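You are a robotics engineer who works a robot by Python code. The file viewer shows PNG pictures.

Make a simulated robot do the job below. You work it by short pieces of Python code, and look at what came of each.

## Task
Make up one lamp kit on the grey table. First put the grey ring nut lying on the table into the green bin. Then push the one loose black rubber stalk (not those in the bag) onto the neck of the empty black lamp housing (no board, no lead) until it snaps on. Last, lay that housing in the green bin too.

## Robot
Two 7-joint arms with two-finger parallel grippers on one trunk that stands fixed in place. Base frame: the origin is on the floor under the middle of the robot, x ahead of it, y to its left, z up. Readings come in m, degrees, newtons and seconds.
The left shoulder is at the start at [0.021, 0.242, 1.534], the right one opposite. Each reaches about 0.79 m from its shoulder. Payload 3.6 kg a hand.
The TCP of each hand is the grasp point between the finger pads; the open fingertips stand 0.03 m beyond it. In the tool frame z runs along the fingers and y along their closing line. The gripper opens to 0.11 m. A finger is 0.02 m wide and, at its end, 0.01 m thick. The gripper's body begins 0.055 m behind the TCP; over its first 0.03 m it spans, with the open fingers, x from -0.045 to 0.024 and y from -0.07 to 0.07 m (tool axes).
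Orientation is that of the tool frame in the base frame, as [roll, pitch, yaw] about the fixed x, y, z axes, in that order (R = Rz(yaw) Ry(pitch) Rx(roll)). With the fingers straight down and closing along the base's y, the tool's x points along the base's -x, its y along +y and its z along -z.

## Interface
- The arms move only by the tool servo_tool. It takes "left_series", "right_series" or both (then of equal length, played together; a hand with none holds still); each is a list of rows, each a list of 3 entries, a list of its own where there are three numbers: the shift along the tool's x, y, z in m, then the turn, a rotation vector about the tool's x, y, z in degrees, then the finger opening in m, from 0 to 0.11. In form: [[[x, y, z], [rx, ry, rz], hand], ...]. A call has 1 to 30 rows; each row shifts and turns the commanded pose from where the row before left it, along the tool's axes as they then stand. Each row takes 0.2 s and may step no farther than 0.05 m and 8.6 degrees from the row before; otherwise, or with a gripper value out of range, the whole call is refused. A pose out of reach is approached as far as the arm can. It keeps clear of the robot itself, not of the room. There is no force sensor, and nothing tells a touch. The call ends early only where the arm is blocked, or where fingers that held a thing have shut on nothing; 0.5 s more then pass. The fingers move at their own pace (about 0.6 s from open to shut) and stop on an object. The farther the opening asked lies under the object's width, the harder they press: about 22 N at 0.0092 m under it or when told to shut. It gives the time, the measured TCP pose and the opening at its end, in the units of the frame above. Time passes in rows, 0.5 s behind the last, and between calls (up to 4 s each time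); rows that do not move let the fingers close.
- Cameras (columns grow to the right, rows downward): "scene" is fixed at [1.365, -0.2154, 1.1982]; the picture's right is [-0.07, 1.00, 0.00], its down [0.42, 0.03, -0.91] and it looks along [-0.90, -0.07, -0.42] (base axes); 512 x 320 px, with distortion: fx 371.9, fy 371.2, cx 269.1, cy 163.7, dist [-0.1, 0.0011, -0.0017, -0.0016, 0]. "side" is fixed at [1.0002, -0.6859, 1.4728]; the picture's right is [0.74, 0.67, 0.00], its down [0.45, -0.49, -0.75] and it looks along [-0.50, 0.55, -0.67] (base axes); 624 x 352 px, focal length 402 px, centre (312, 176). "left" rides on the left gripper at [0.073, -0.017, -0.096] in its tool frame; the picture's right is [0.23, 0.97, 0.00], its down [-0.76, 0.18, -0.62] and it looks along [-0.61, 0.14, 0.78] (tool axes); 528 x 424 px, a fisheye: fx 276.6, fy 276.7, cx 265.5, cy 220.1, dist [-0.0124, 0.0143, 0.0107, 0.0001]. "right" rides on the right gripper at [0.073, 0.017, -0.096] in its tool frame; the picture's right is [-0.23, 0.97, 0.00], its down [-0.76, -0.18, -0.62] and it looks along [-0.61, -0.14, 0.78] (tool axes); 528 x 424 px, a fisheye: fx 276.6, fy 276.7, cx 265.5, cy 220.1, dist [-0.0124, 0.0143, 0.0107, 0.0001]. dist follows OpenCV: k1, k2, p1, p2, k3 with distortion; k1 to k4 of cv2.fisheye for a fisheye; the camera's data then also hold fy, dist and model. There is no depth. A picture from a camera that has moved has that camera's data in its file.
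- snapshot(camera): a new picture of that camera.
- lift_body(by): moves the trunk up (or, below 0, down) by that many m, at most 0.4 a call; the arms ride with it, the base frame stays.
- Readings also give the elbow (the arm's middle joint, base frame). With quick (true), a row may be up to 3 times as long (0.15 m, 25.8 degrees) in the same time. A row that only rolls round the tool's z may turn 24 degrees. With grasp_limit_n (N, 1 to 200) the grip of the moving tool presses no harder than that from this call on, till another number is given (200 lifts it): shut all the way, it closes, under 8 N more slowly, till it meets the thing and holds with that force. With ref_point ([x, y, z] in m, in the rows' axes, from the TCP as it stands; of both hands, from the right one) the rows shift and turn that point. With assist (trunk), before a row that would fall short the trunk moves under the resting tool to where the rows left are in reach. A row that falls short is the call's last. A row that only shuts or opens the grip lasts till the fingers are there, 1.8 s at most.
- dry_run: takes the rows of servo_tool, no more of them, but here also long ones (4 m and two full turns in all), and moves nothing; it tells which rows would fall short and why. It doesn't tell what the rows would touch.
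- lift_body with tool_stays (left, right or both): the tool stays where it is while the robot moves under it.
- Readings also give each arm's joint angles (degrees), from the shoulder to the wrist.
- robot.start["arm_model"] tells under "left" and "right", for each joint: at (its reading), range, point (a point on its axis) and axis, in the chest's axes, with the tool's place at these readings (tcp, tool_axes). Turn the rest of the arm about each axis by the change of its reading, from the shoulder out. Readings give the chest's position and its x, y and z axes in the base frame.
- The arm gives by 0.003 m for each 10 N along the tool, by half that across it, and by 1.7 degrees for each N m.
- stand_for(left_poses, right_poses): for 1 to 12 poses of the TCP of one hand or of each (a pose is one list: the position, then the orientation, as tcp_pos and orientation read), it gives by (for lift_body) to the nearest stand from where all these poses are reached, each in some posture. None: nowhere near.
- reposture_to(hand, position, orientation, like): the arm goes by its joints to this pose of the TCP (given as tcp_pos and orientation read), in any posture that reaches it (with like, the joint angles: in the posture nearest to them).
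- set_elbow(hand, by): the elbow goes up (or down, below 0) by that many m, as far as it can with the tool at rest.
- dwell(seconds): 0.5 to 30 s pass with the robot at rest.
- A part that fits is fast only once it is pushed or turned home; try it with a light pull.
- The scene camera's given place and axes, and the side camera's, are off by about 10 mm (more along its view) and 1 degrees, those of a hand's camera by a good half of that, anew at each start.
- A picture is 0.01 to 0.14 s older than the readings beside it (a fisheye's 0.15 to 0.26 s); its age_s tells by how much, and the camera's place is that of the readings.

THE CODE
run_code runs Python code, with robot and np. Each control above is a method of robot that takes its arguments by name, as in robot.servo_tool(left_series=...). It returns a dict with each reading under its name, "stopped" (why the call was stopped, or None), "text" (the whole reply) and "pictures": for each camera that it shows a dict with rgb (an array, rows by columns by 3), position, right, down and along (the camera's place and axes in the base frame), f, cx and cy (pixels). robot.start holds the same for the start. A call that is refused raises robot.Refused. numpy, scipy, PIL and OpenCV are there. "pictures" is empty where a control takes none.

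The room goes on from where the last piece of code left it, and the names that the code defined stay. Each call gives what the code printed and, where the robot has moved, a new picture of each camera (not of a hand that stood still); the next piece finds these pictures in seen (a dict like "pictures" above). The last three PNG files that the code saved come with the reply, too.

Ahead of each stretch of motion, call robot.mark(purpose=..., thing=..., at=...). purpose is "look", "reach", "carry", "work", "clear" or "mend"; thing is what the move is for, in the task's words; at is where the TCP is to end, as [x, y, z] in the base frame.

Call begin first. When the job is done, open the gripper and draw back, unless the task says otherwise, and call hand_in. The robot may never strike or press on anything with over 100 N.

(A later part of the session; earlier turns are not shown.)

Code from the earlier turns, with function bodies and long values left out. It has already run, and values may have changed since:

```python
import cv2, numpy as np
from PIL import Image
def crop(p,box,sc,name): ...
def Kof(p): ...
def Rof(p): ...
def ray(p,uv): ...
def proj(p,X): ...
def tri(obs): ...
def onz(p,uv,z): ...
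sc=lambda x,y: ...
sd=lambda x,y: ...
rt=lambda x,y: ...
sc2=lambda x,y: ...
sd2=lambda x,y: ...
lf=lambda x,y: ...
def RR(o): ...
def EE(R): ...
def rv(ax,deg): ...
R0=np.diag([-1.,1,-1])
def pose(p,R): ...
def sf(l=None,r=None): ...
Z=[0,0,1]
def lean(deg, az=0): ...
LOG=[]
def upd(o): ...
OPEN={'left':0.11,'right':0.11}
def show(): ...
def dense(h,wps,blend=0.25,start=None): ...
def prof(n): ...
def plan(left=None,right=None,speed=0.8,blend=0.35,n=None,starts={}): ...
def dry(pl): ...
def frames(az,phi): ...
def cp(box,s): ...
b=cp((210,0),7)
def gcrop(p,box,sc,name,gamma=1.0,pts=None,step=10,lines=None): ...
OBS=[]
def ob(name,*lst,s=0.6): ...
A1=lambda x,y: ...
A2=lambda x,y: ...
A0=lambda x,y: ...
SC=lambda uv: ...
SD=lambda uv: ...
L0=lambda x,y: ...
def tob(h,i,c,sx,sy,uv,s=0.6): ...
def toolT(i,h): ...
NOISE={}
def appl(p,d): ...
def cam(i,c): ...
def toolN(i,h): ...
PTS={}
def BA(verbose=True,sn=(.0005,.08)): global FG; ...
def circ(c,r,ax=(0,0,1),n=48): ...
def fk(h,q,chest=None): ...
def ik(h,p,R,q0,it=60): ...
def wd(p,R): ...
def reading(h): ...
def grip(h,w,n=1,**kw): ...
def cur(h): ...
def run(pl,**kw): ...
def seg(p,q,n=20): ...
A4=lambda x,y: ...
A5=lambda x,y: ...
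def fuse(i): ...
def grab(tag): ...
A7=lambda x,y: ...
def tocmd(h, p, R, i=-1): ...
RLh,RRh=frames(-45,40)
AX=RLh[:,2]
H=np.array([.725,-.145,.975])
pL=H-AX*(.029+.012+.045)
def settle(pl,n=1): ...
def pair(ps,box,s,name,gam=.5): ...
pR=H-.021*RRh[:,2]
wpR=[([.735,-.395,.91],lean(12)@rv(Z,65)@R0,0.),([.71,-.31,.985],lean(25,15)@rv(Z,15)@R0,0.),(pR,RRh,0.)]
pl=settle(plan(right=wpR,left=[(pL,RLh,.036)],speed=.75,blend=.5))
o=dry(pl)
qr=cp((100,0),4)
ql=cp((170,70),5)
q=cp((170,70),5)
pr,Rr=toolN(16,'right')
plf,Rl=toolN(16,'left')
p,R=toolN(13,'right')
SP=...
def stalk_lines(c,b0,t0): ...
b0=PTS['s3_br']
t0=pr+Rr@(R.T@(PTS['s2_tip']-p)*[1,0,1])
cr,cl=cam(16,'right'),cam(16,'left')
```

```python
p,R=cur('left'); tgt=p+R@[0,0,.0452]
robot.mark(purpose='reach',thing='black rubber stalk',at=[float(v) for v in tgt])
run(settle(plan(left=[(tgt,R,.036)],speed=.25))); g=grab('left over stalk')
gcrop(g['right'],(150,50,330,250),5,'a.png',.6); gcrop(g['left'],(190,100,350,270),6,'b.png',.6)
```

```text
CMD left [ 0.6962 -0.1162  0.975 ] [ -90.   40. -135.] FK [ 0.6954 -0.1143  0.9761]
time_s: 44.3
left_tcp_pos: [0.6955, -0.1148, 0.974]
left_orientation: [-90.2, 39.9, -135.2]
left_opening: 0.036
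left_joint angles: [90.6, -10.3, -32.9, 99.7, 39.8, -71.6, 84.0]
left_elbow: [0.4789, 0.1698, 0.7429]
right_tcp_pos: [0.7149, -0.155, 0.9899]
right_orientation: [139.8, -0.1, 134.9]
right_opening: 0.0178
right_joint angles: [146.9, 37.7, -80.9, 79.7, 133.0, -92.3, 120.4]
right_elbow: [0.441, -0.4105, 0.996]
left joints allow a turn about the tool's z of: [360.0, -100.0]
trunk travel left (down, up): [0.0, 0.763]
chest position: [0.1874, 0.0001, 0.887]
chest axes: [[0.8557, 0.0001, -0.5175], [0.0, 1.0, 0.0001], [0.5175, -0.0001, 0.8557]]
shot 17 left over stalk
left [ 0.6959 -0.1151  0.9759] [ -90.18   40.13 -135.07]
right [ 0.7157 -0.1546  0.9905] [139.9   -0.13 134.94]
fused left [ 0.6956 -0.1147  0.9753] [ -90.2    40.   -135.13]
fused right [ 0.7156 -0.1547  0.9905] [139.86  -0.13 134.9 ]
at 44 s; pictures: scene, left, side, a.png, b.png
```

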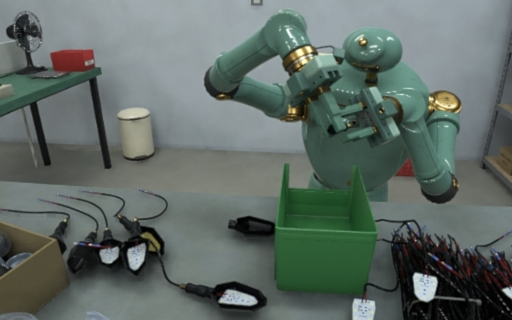

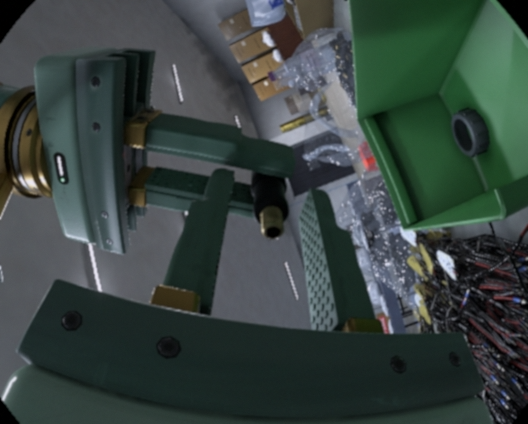

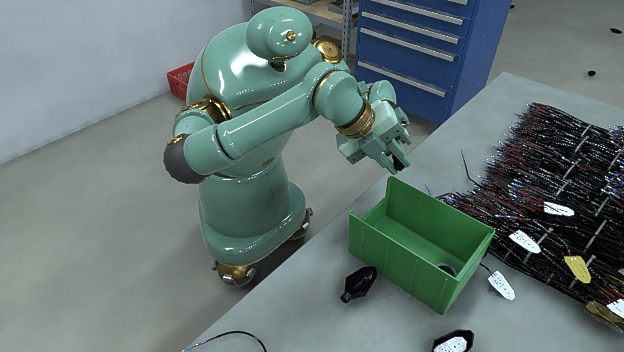

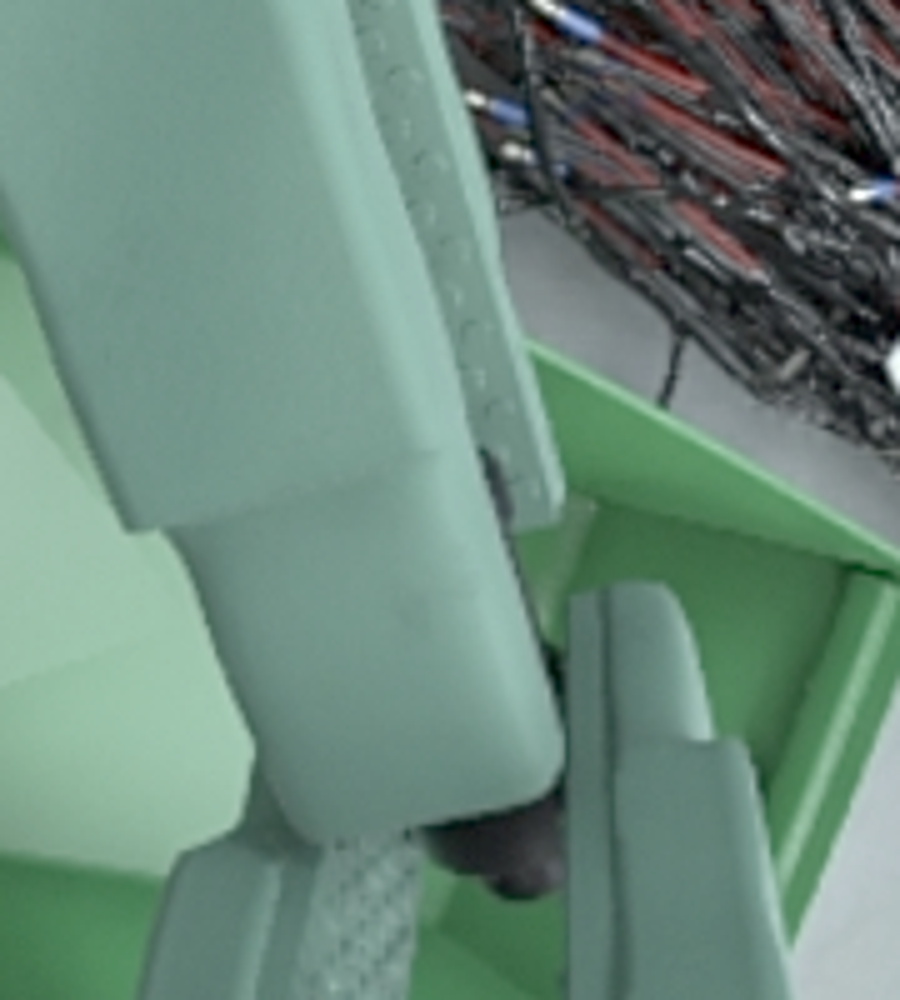

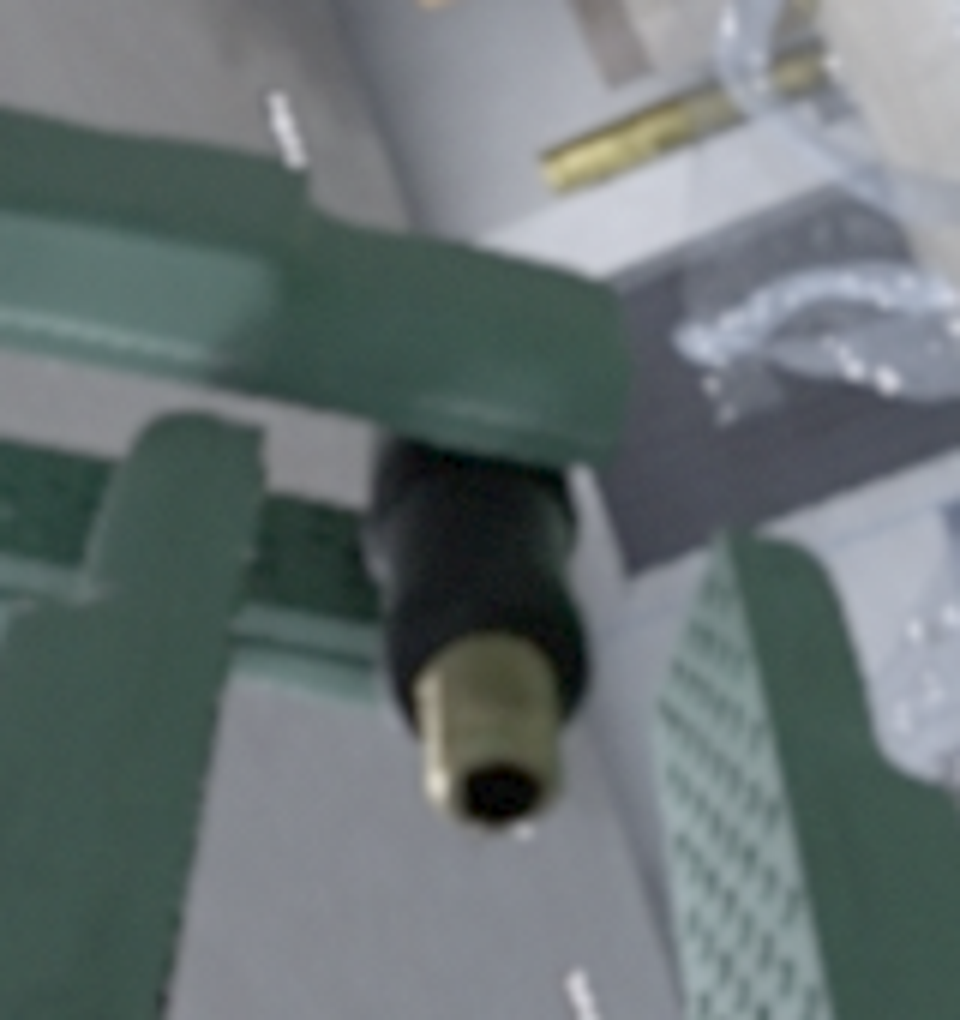

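```python
grip('left',0.0,n=2); g=grab('both hold')
gcrop(g['right'],(150,50,330,250),5,'a.png',.6); gcrop(g['left'],(190,100,350,270),6,'b.png',.6)
```

```text
CMD left [ 0.6962 -0.1162  0.975 ] [ -90.   40. -135.] FK [ 0.6957 -0.1144  0.9753]
time_s: 45.0
left_tcp_pos: [0.696, -0.1148, 0.9739]
left_orientation: [-89.9, 39.7, -135.0]
left_opening: 0.0172
left_joint angles: [90.3, -10.3, -32.9, 99.7, 39.5, -71.0, 83.9]
left_elbow: [0.4751, 0.1711, 0.7419]
right_tcp_pos: [0.7146, -0.1551, 0.9902]
right_orientation: [139.9, -0.2, 135.0]
right_opening: 0.0178
right_joint angles: [146.9, 37.7, -80.9, 79.6, 133.1, -92.4, 120.3]
right_elbow: [0.441, -0.4105, 0.996]
left joints allow a turn about the tool's z of: [360.0, -100.0]
trunk travel left (down, up): [0.0, 0.763]
chest position: [0.1873, 0.0001, 0.887]
chest axes: [[0.8558, 0.0001, -0.5173], [0.0, 1.0, 0.0001], [0.5173, -0.0001, 0.8558]]
shot 18 both hold
left [ 0.6952 -0.114   0.976 ] [ -89.8    39.68 -134.8 ]
right [ 0.7155 -0.1547  0.9908] [139.91  -0.16 135.02]
fused left [ 0.6956 -0.1144  0.9751] [ -89.84   39.7  -134.9 ]
fused right [ 0.7155 -0.1549  0.9907] [139.91  -0.17 134.97]
at 45 s; pictures: scene, left, side, a.png, b.png
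```

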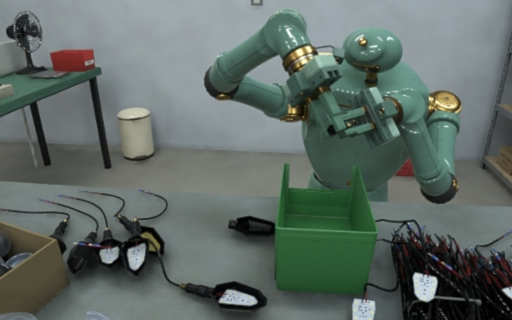

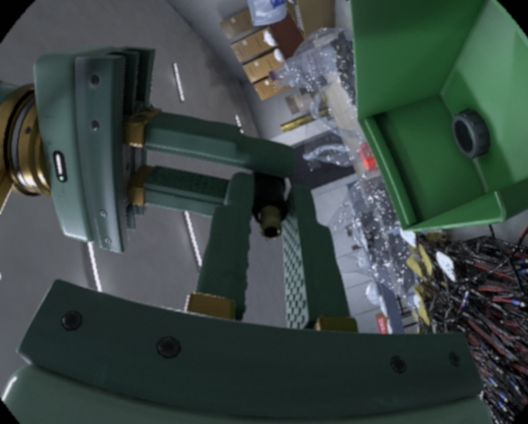

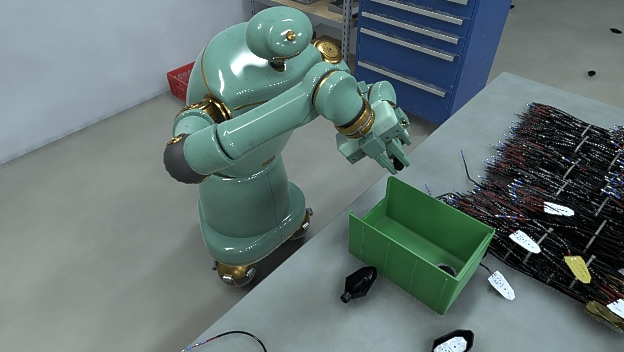

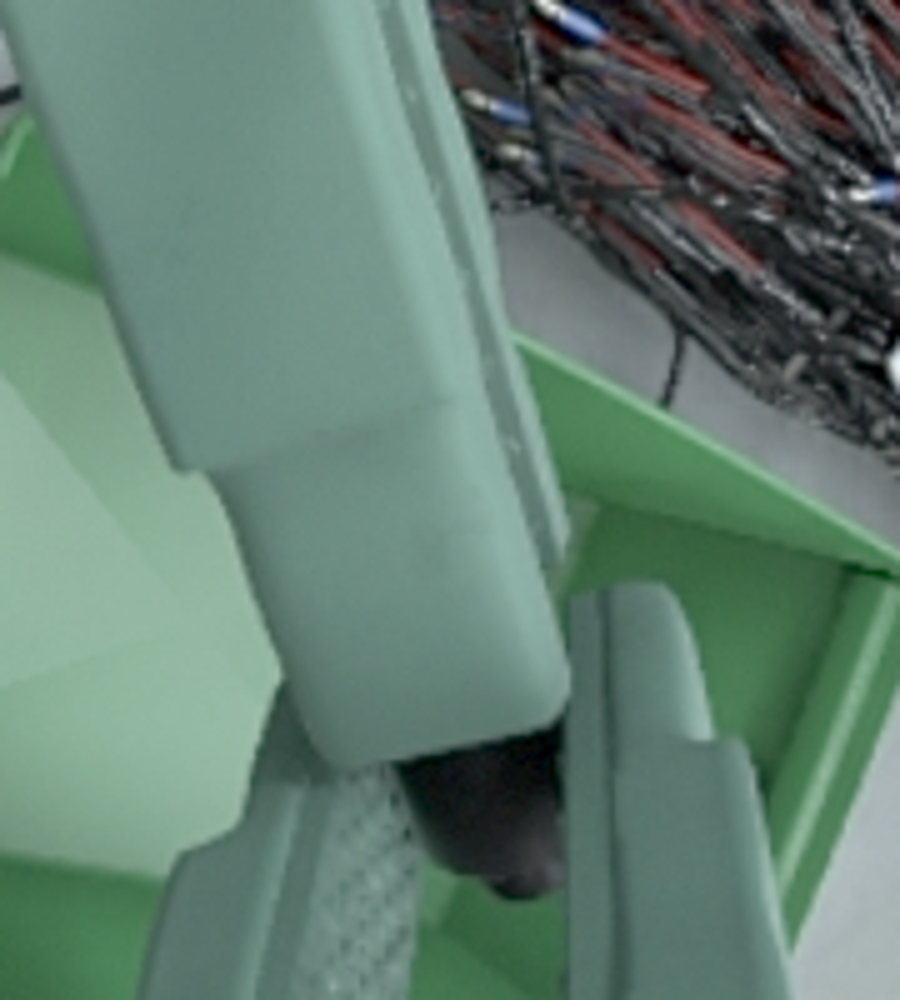

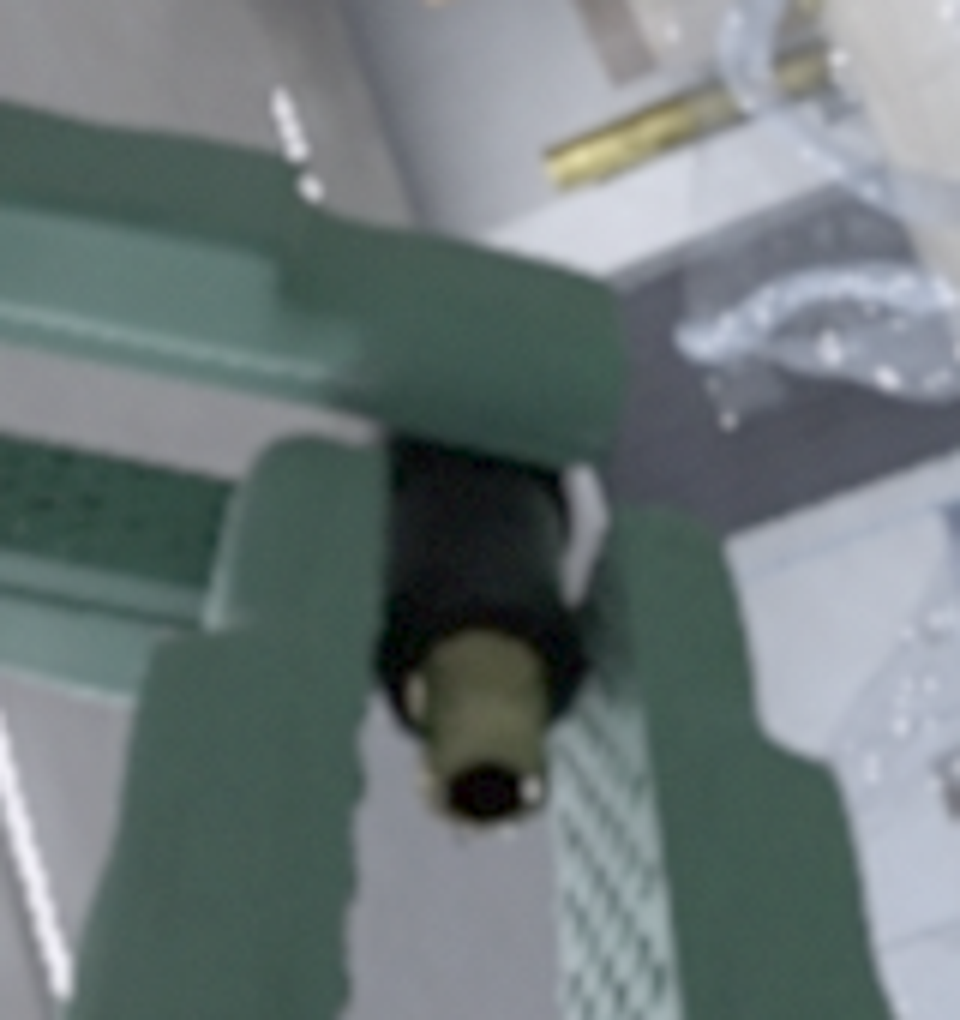

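```python
robot.mark(purpose='clear',thing='black rubber stalk',at=[float(v) for v in cur('right')[0]])
grip('right',0.074,n=2); g=grab('left holds')
gcrop(g['right'],(195,150,305,250),10,'a.png',.5); gcrop(g['left'],(220,140,320,250),9,'b.png',.5); gcrop(g['scene'],(310,100,390,160),14,'c.png',.6)
```

```text
CMD right [ 0.7155 -0.1545  0.9911] [140.  -0. 135.] FK [ 0.7159 -0.1529  0.991 ]
time_s: 46.0
left_tcp_pos: [0.6958, -0.115, 0.974]
left_orientation: [-89.9, 39.7, -135.0]
left_opening: 0.0172
left_joint angles: [90.3, -10.4, -32.9, 99.7, 39.5, -71.1, 84.0]
left_elbow: [0.4751, 0.1711, 0.7419]
right_tcp_pos: [0.7154, -0.1536, 0.9904]
right_orientation: [140.3, 0.1, 135.0]
right_opening: 0.0742
right_joint angles: [147.1, 37.3, -81.1, 79.4, 133.3, -92.8, 120.4]
right_elbow: [0.4409, -0.4059, 0.9953]
right joints allow a turn about the tool's z of: [70.0, -330.0]
trunk travel left (down, up): [0.0, 0.763]
chest position: [0.1873, 0.0001, 0.887]
chest axes: [[0.8558, 0.0001, -0.5173], [0.0, 1.0, 0.0001], [0.5173, -0.0001, 0.8558]]
shot 19 left holds
left [ 0.6951 -0.1143  0.976 ] [ -89.83   39.68 -134.83]
right [ 0.716  -0.1526  0.9906] [140.34  -0.01 134.94]
fused left [ 0.6954 -0.1147  0.9751] [ -89.87   39.67 -134.93]
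fused right [ 0.7157 -0.153   0.9907] [140.33   0.05 135.01]
at 46 s; pictures: scene, right, side, a.png, b.png, c.png
```

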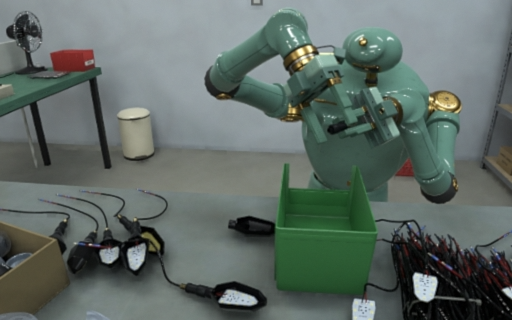

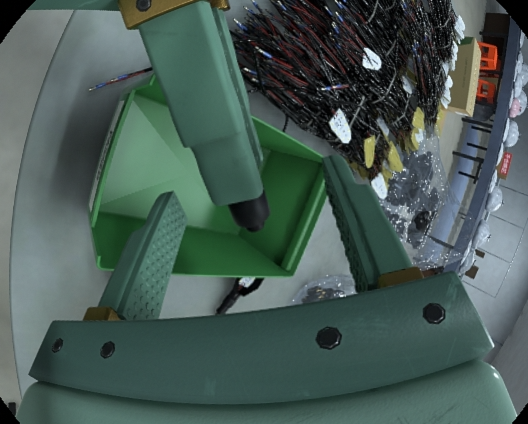

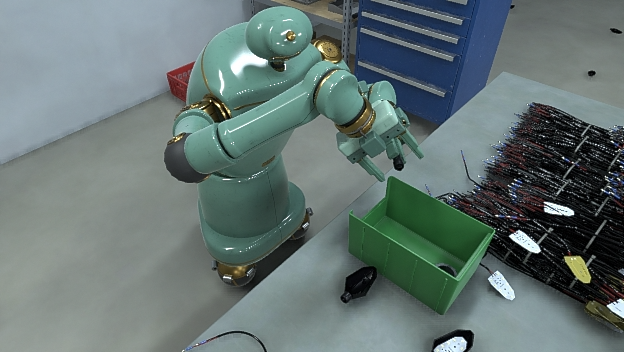

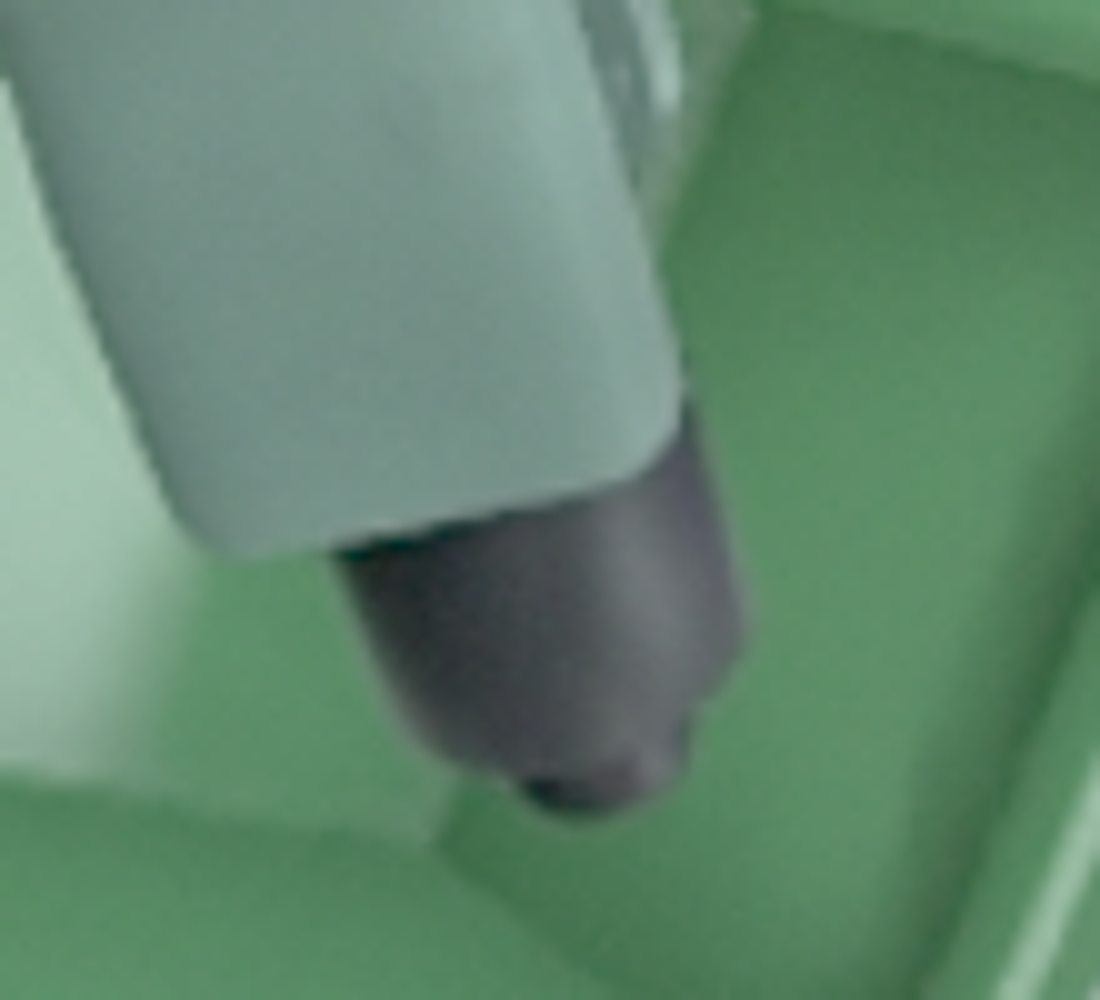

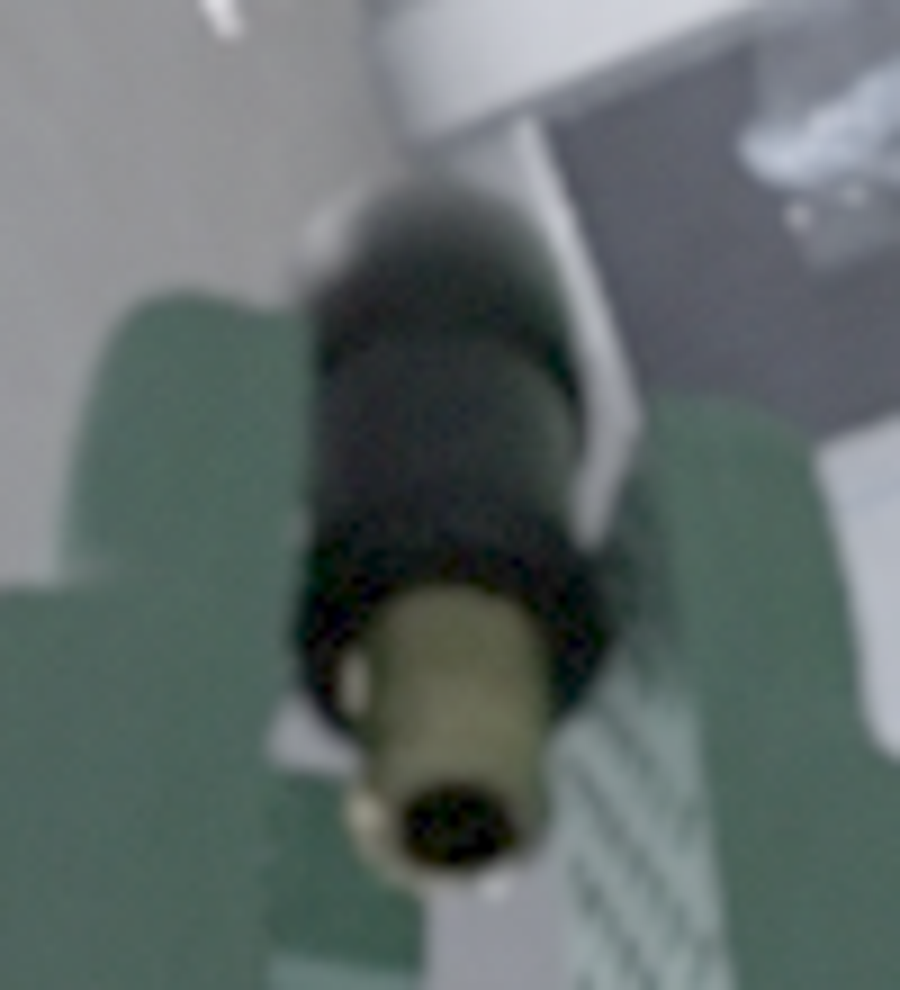

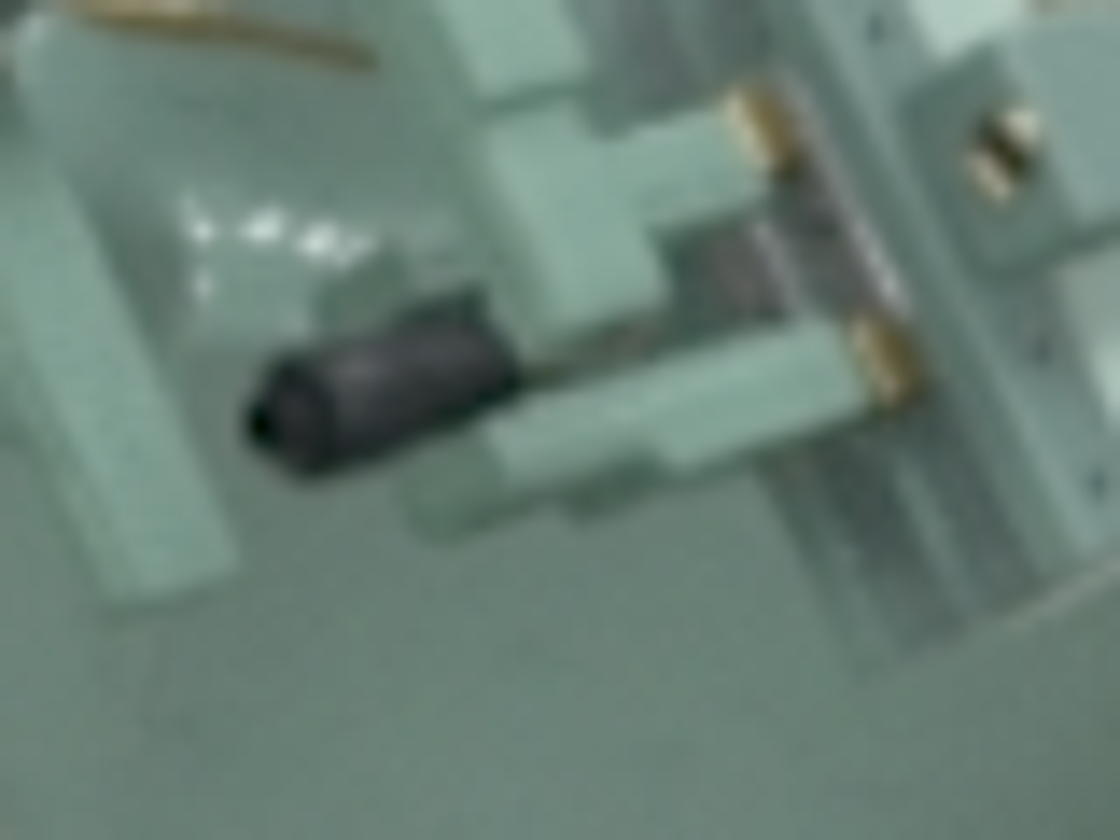

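```python
im=Image.new('RGB',(1600,1100))
im.paste(gcrop(LOG[1]['right'],(305,40,375,90),11,None,.4),(0,0))
im.paste(gcrop(LOG[2]['right'],(355,145,440,200),9,None,.4),(800,0))
im.paste(gcrop(LOG[12]['right'],(280,180,350,258),7,None,.4),(0,550))
im.paste(gcrop(LOG[4]['right'],(392,198,482,258),9,None,.35),(780,550))
im.save('a.png')
qd=cp((285,255),10); cs=cam(12,'side')
for z in(.785,.79):
  print(z,[onz(cs,qd(*uv),z)[:2].round(4).tolist() for uv in [(612,225),(790,122),(885,112),(915,150),(920,205)]])
  print(z,[onz(cam(1,'right'),b(*uv),z)[:2].round(4).tolist() for uv in [(868,381),(897,555),(1035,380),(1040,490),(1110,428)]])
  q=cp((220,60),5)
  print(z,[onz(cam(12,'right'),q(*uv),z)[:2].round(4).tolist() for uv in [(574,741),(355,853),(627,903),(490,942),(595,960)]])
```

```text
0.785 [[0.7333, -0.2991], [0.7446, -0.2558], [0.7574, -0.2408], [0.7673, -0.2442], [0.7757, -0.2542]]
0.785 [[0.7318, -0.3037], [0.7872, -0.2985], [0.7379, -0.2607], [0.7725, -0.259], [0.7553, -0.2401]]
0.785 [[0.7322, -0.3077], [0.7859, -0.2982], [0.7412, -0.2588], [0.7738, -0.2593], [0.7552, -0.2431]]
0.79 [[0.7352, -0.3019], [0.7465, -0.2589], [0.7592, -0.2441], [0.769, -0.2475], [0.7773, -0.2574]]
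0.79 [[0.7287, -0.305], [0.7835, -0.2999], [0.7348, -0.2626], [0.7689, -0.2609], [0.7519, -0.2422]]
0.79 [[0.7304, -0.3122], [0.7827, -0.303], [0.7391, -0.2646], [0.7709, -0.2651], [0.7528, -0.2493]]
at 46 s; pictures: a.png
```

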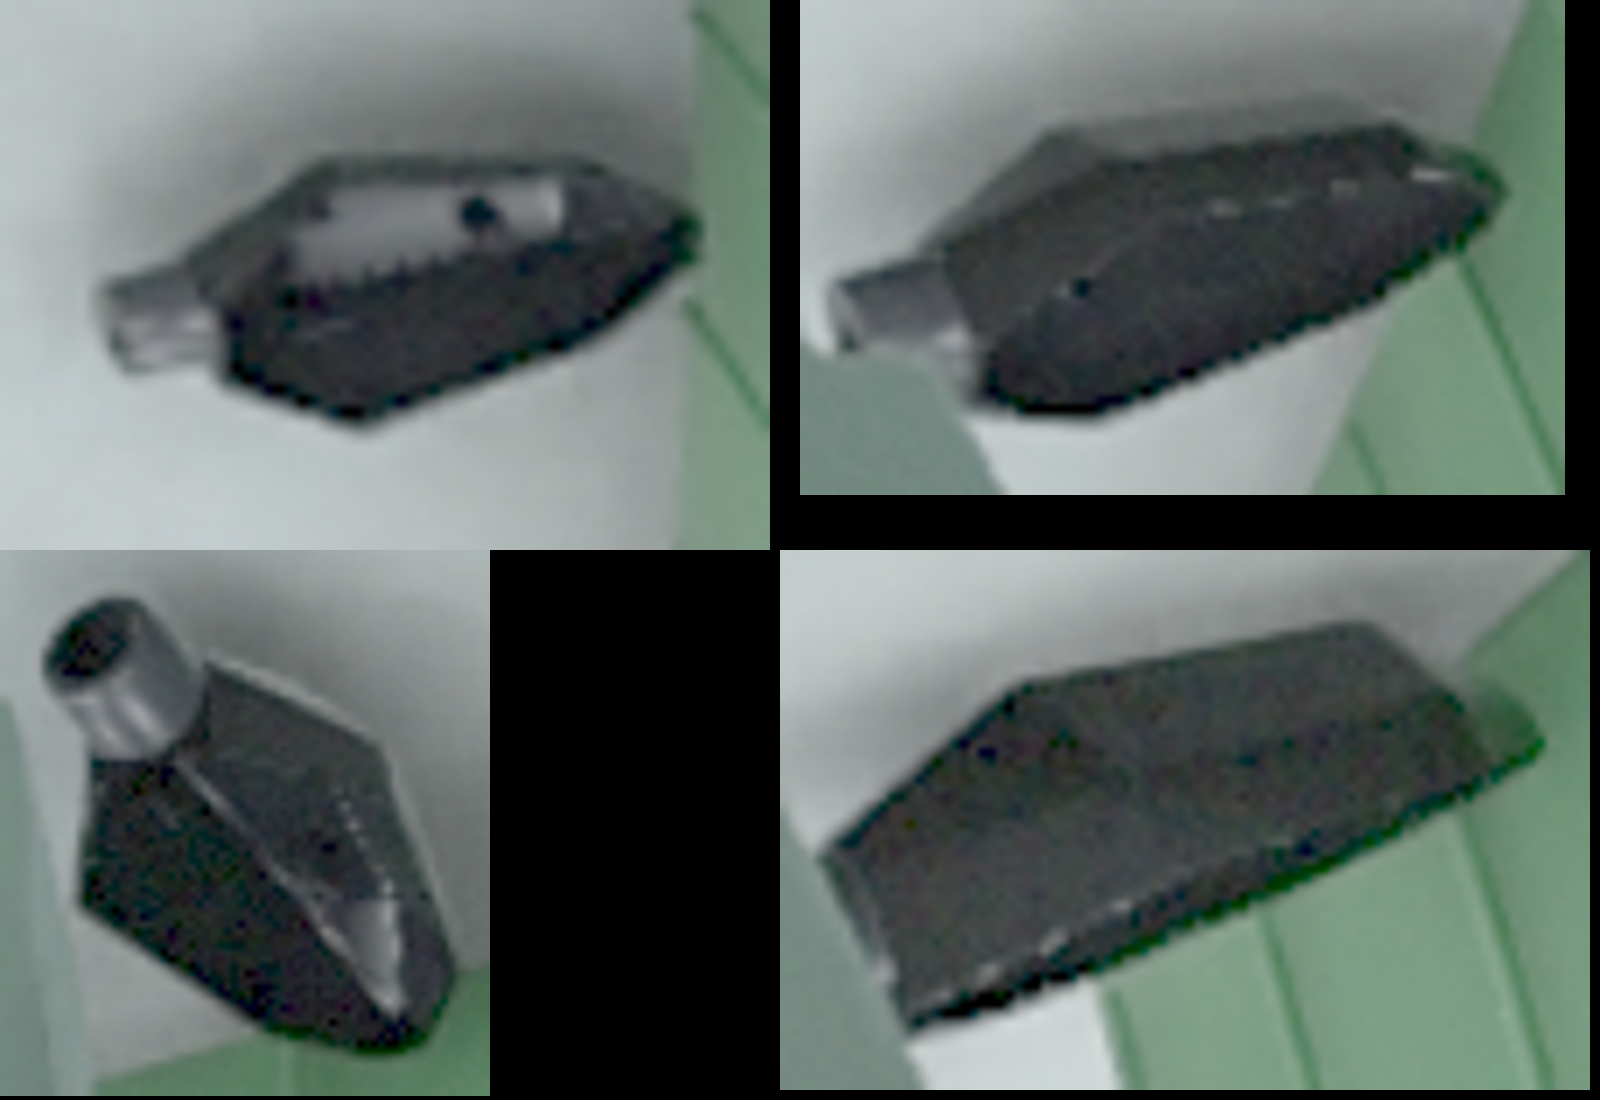

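```python
p,R=cur('right')
Rh=rv(Z,92.5)@lean(8)@R0; G=np.array([.759,-.301,.782]); ph=G-.013*Rh[:,2]
wp=[(p+.06*AX,R,.074),([.735,-.31,.975],lean(20,20)@rv(Z,35)@R0,.074),(ph-.055*Rh[:,2],Rh,.074)]
pl=settle(plan(right=wp,speed=.8,blend=.5)); o=dry(pl)
if 'every row is in reach' in o['text']:
    robot.mark(purpose='reach',thing='empty black lamp housing',at=[float(v) for v in ph])
    run(pl); g=grab('over housing')
    c=cam(-1,'right'); gcrop(c,(160,70,360,270),5,'a.png',.45,pts=proj(c,[PTS['neck']]))
    pair([LOG[i]['left'] for i in(-2,-1)],(220,140,320,250),7,'b.png')
    pair([g['scene']],(310,100,390,160),12,'c.png',.6)
```

```text
rows [27]
every row is in reach
CMD right [ 0.7594 -0.3105  0.8493] [180.    8.  -87.5] FK [ 0.76   -0.3106  0.8499]
time_s: 51.8
left_tcp_pos: [0.6957, -0.1153, 0.9741]
left_orientation: [-89.9, 39.7, -135.0]
left_opening: 0.0172
left_joint angles: [90.3, -10.4, -32.9, 99.6, 39.4, -71.1, 84.0]
left_elbow: [0.4751, 0.1711, 0.7419]
right_tcp_pos: [0.7596, -0.3095, 0.8494]
right_orientation: [179.8, 7.9, -87.9]
right_opening: 0.0742
right_joint angles: [128.4, 24.9, -60.0, 36.9, 137.0, -150.3, -18.1]
right_elbow: [0.493, -0.35, 0.9297]
right joints allow a turn about the tool's z of: [210.0, -160.0]
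trunk travel left (down, up): [0.0, 0.763]
chest position: [0.1873, 0.0001, 0.887]
chest axes: [[0.8558, 0.0, -0.5173], [0.0, 1.0, 0.0001], [0.5173, -0.0001, 0.8558]]
shot 20 over housing
left [ 0.695  -0.1145  0.9761] [ -89.84   39.67 -134.83]
right [ 0.7598 -0.3105  0.8486] [179.85   7.98 -87.73]
fused left [ 0.6956 -0.1149  0.975 ] [ -89.9    39.67 -134.91]
fused right [ 0.7598 -0.3102  0.8493] [179.85   7.92 -87.8 ]
at 52 s; pictures: scene, right, side, a.png, b.png, c.png
```

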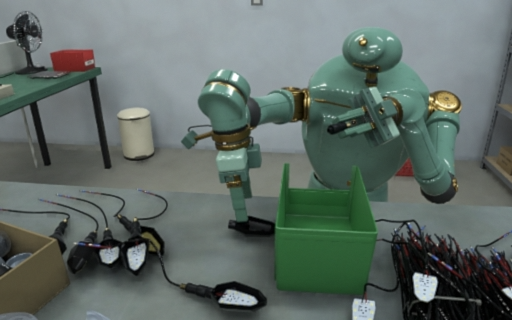

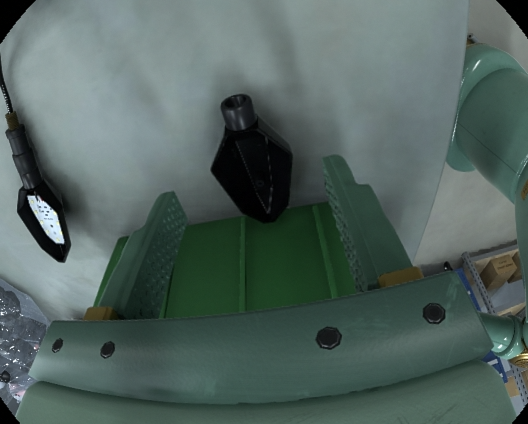

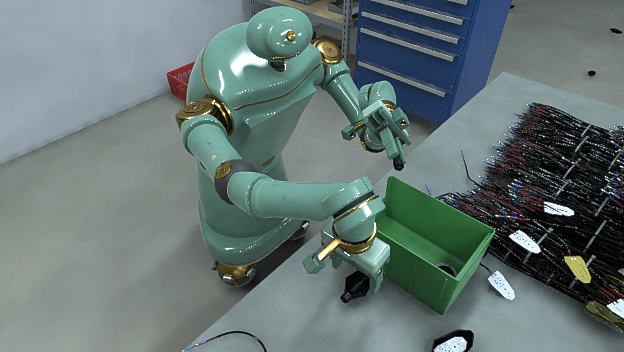

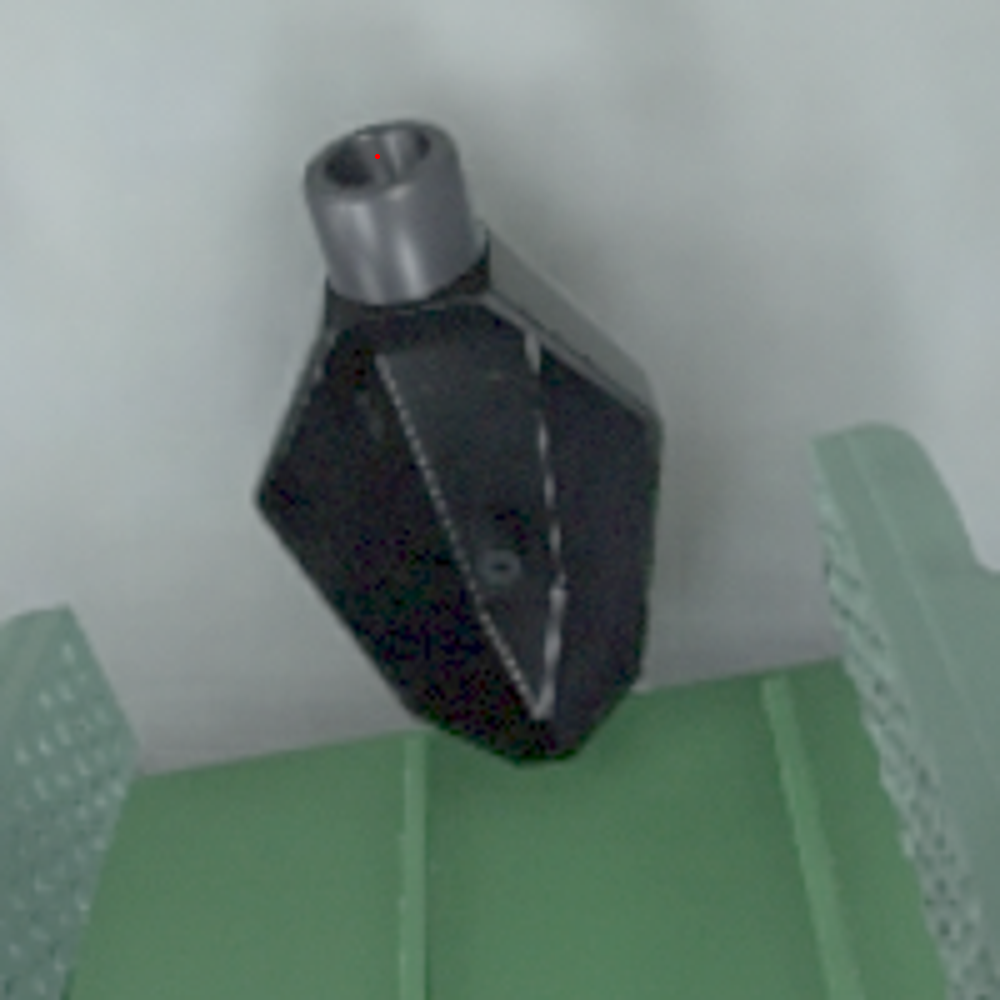

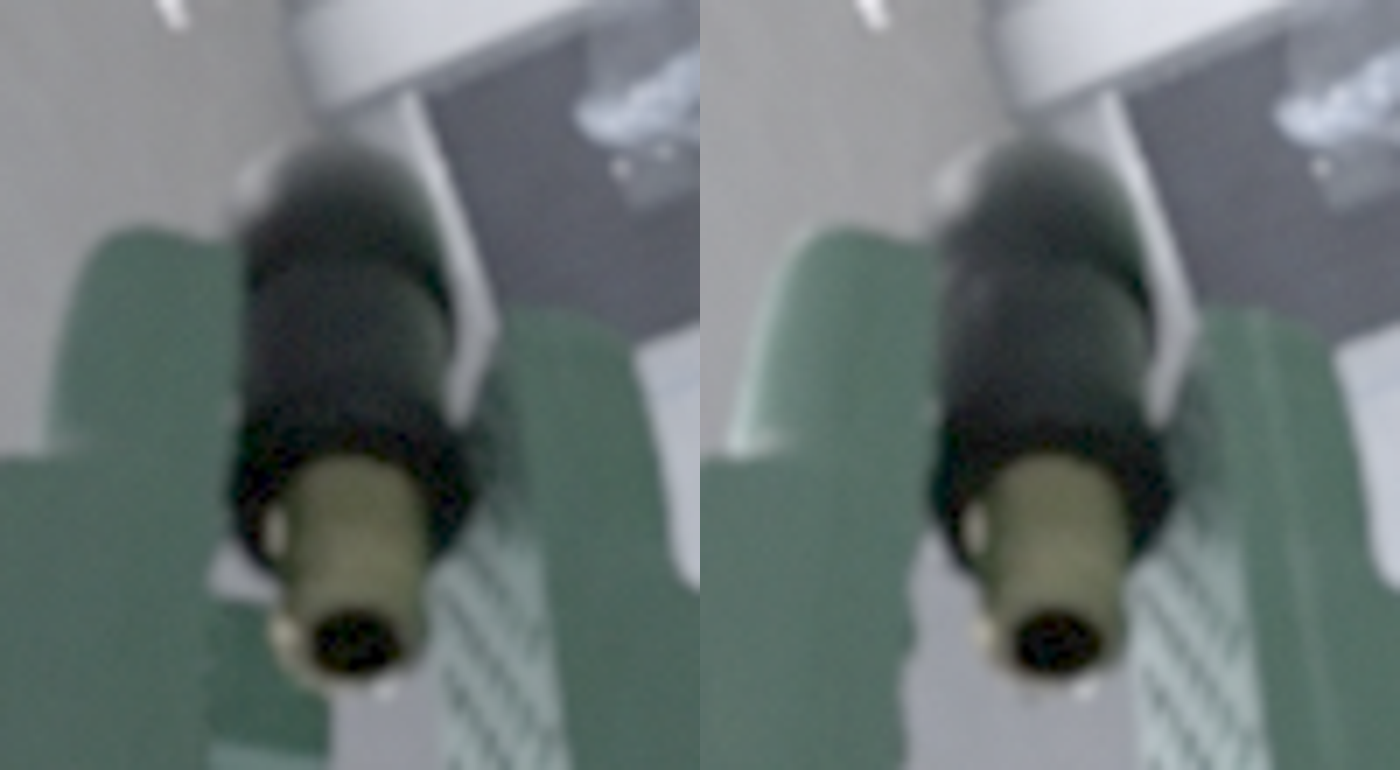

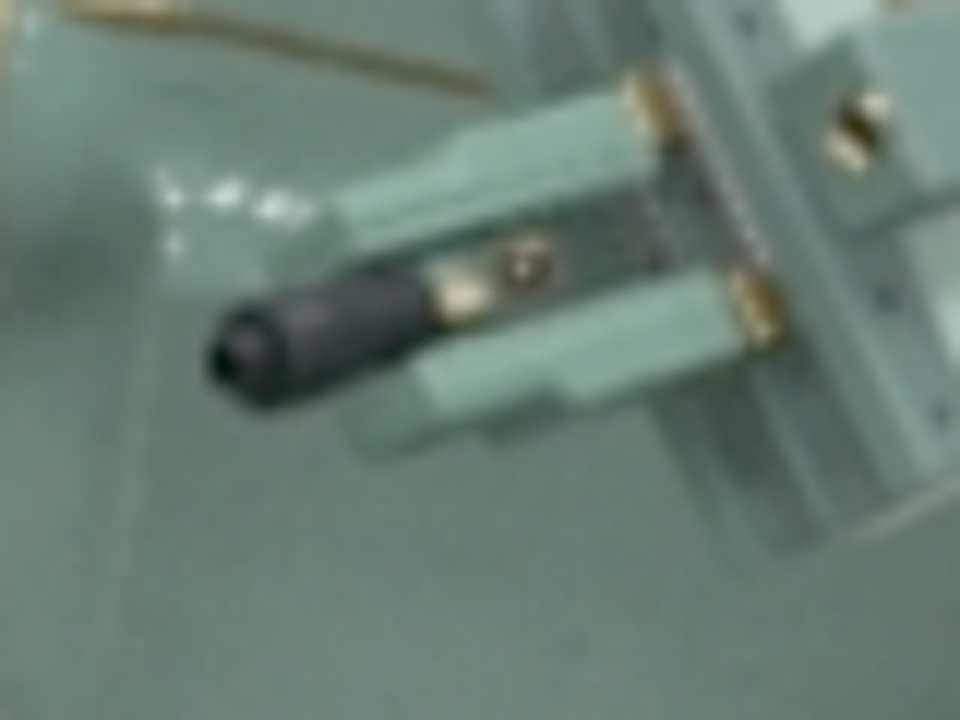

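```python
q=cp((160,70),5); A20=lambda x,y:(20,'right',q(x,y)); q12=cp((220,60),5); qd=cp((285,255),10); qs=cp((165,200),10)
OBS[:]=[o for o in OBS if o[0] not in('h_wn','s3_col')]; PTS.pop('h_wn')
ob('neck',A20(377,157))
ob('h_wn',A20(664,428),(12,'scene',qs(843,157)),(12,'side',qd(612,225)),s=.8)
ob('h_wf',A20(254,498))
ob('h_tip',A20(545,765),(1,'right',b(1112,428)),(12,'right',q12(596,958)),(12,'side',qd(897,120)),s=1)
ob('h_2n',A20(641,678),(12,'right',q12(627,903)),(12,'side',qd(790,122)),s=1)
ob('h_2f',A20(413,715),(12,'right',q12(490,942)),(1,'right',b(1040,490)),s=1)
BA(False,sn=(.001,.12))
for n in('neck','h_wn','h_wf','h_2n','h_2f','h_tip'): print(n,PTS[n])
c=cam(20,'right'); nk=PTS['neck']; d=rv(Z,92.5)@np.array([1.,0,0])
print(toolN(20,'right')[0],EE(toolN(20,'right')[1]))
gcrop(c,(210,85,275,145),14,'a.png',.45,lines=[proj(c,circ(nk,.0058,d)),proj(c,circ(nk,.0085,d)),proj(c,circ(nk+.0135*d,.009,d))])
```

```text
rms 0.5222799348768712
right [ 0.0073 -0.0045  0.0073] [-0.08    0.3545  0.5766] +- [0.0004 0.0006 0.0008]
left [-0.0013 -0.0076  0.0078] [-0.2112  0.1233 -0.6456] +- [0.0005 0.0007 0.0009]
scene [ 0.0103  0.0037 -0.0011] [ 0.3414 -0.7193 -0.7309] +- [0.0028 0.0032 0.0025]
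side [-0.0024  0.0018  0.0097] [-0.0245 -0.1773 -0.0529] +- [0.0054 0.0043 0.0024]
FG [0.0097 0.0008 0.0289]
('bin_fr', 3, 'left', array([ 1.6106, -0.5023]))
('neck', 2, 'right', array([0.6805, 1.0395]))
('bin_farl', 16, 'left', array([-1.4546, -0.4032]))
('lefttip', 1, 'left', array([ 1.1984, -1.0313]))
('righttip', 3, 'side', array([ 0.8158, -1.5286]))
neck [ 0.7598 -0.3389  0.781 ]
h_wn [ 0.7342 -0.3006  0.7877]
h_wf [ 0.785  -0.301   0.7868]
h_2n [ 0.7429 -0.2536  0.7804]
h_2f [ 0.7759 -0.2563  0.7823]
h_tip [ 0.7593 -0.2365  0.7784]
[ 0.7596 -0.3103  0.849 ] [179.8397984545935, 7.899350385479517, -87.765176365239]
at 52 s; pictures: a.png
```

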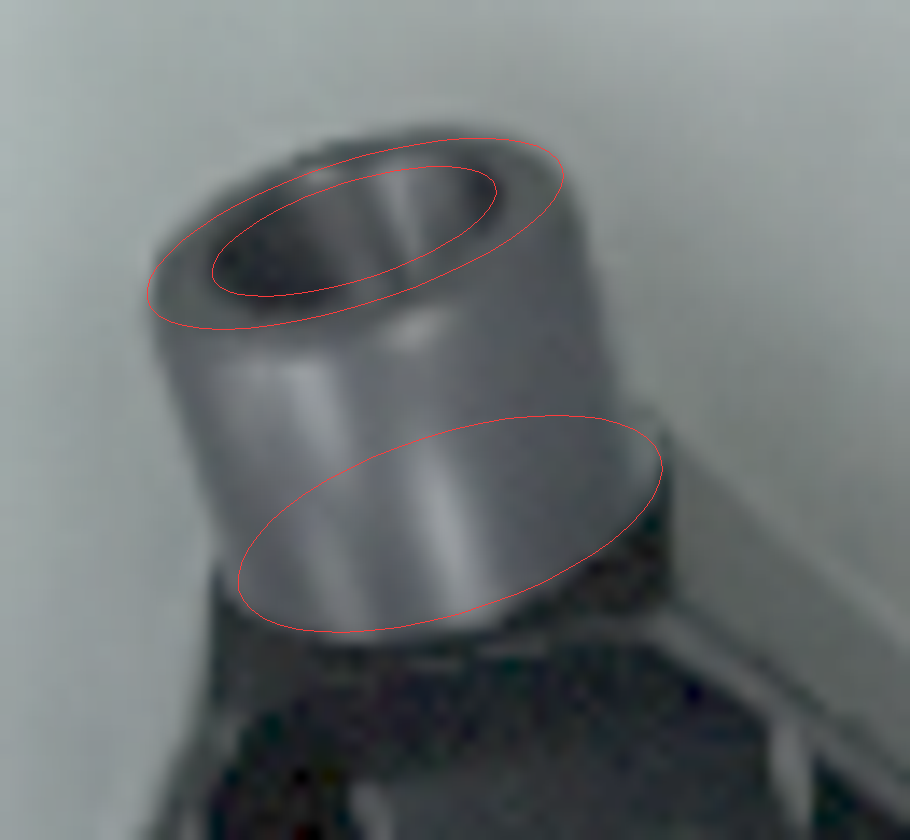

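```python
print('lower vertex',tri([(cam(20,'right'),q(645,378)),(cam(12,'right'),q12(574,738)),(cam(2,'right'),cp((355,145),9)(255,128))]))
Rh=rv(Z,90.3)@lean(6)@R0; G=np.array([.7596,-.3015,.781]); ph=G-.0125*Rh[:,2]
pc,Rc=tocmd('right',ph,Rh)
pl=settle(plan(right=[(pc,Rc,.074)],speed=.3)); o=dry(pl)
if 'every row is in reach' in o['text']:
    run(pl); g=grab('at housing')
    c=cam(-1,'right'); gcrop(c,(150,110,370,320),5,'a.png',.45,pts=proj(c,[PTS[n] for n in('neck','h_wn','h_wf','h_2n','h_2f','h_tip')]))
```

```text
lower vertex (array([ 0.7346, -0.3046,  0.7758]), [0.0034, 0.0028, 0.0062])
rows [6]
every row is in reach
CMD right [ 0.7595 -0.3029  0.7938] [-179.84    6.11  -89.44] FK [ 0.7595 -0.3035  0.7931]
time_s: 53.3
left_tcp_pos: [0.6957, -0.1153, 0.9741]
left_orientation: [-89.9, 39.7, -135.0]
left_opening: 0.0172
left_joint angles: [90.4, -10.4, -32.9, 99.6, 39.4, -71.1, 84.0]
left_elbow: [0.4751, 0.1711, 0.7419]
right_tcp_pos: [0.7603, -0.3031, 0.7923]
right_orientation: [-179.8, 6.1, -89.4]
right_opening: 0.0742
right_joint angles: [119.8, 28.7, -58.6, 48.7, 129.4, -142.1, -17.5]
right_elbow: [0.4914, -0.3669, 0.8867]
right joints allow a turn about the tool's z of: [210.0, -170.0]
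trunk travel left (down, up): [0.0, 0.763]
chest position: [0.1873, 0.0001, 0.887]
chest axes: [[0.8558, 0.0001, -0.5173], [0.0, 1.0, 0.0002], [0.5173, -0.0001, 0.8558]]
shot 21 at housing
left [ 0.695  -0.1145  0.9761] [ -89.84   39.67 -134.83]
right [ 0.7592 -0.3029  0.7925] [-179.86    6.14  -89.36]
fused left [ 0.6955 -0.1149  0.9753] [ -89.87   39.7  -134.89]
fused right [ 0.7597 -0.3032  0.7926] [-179.84    6.1   -89.39]
at 53 s; pictures: scene, right, side, a.png
```

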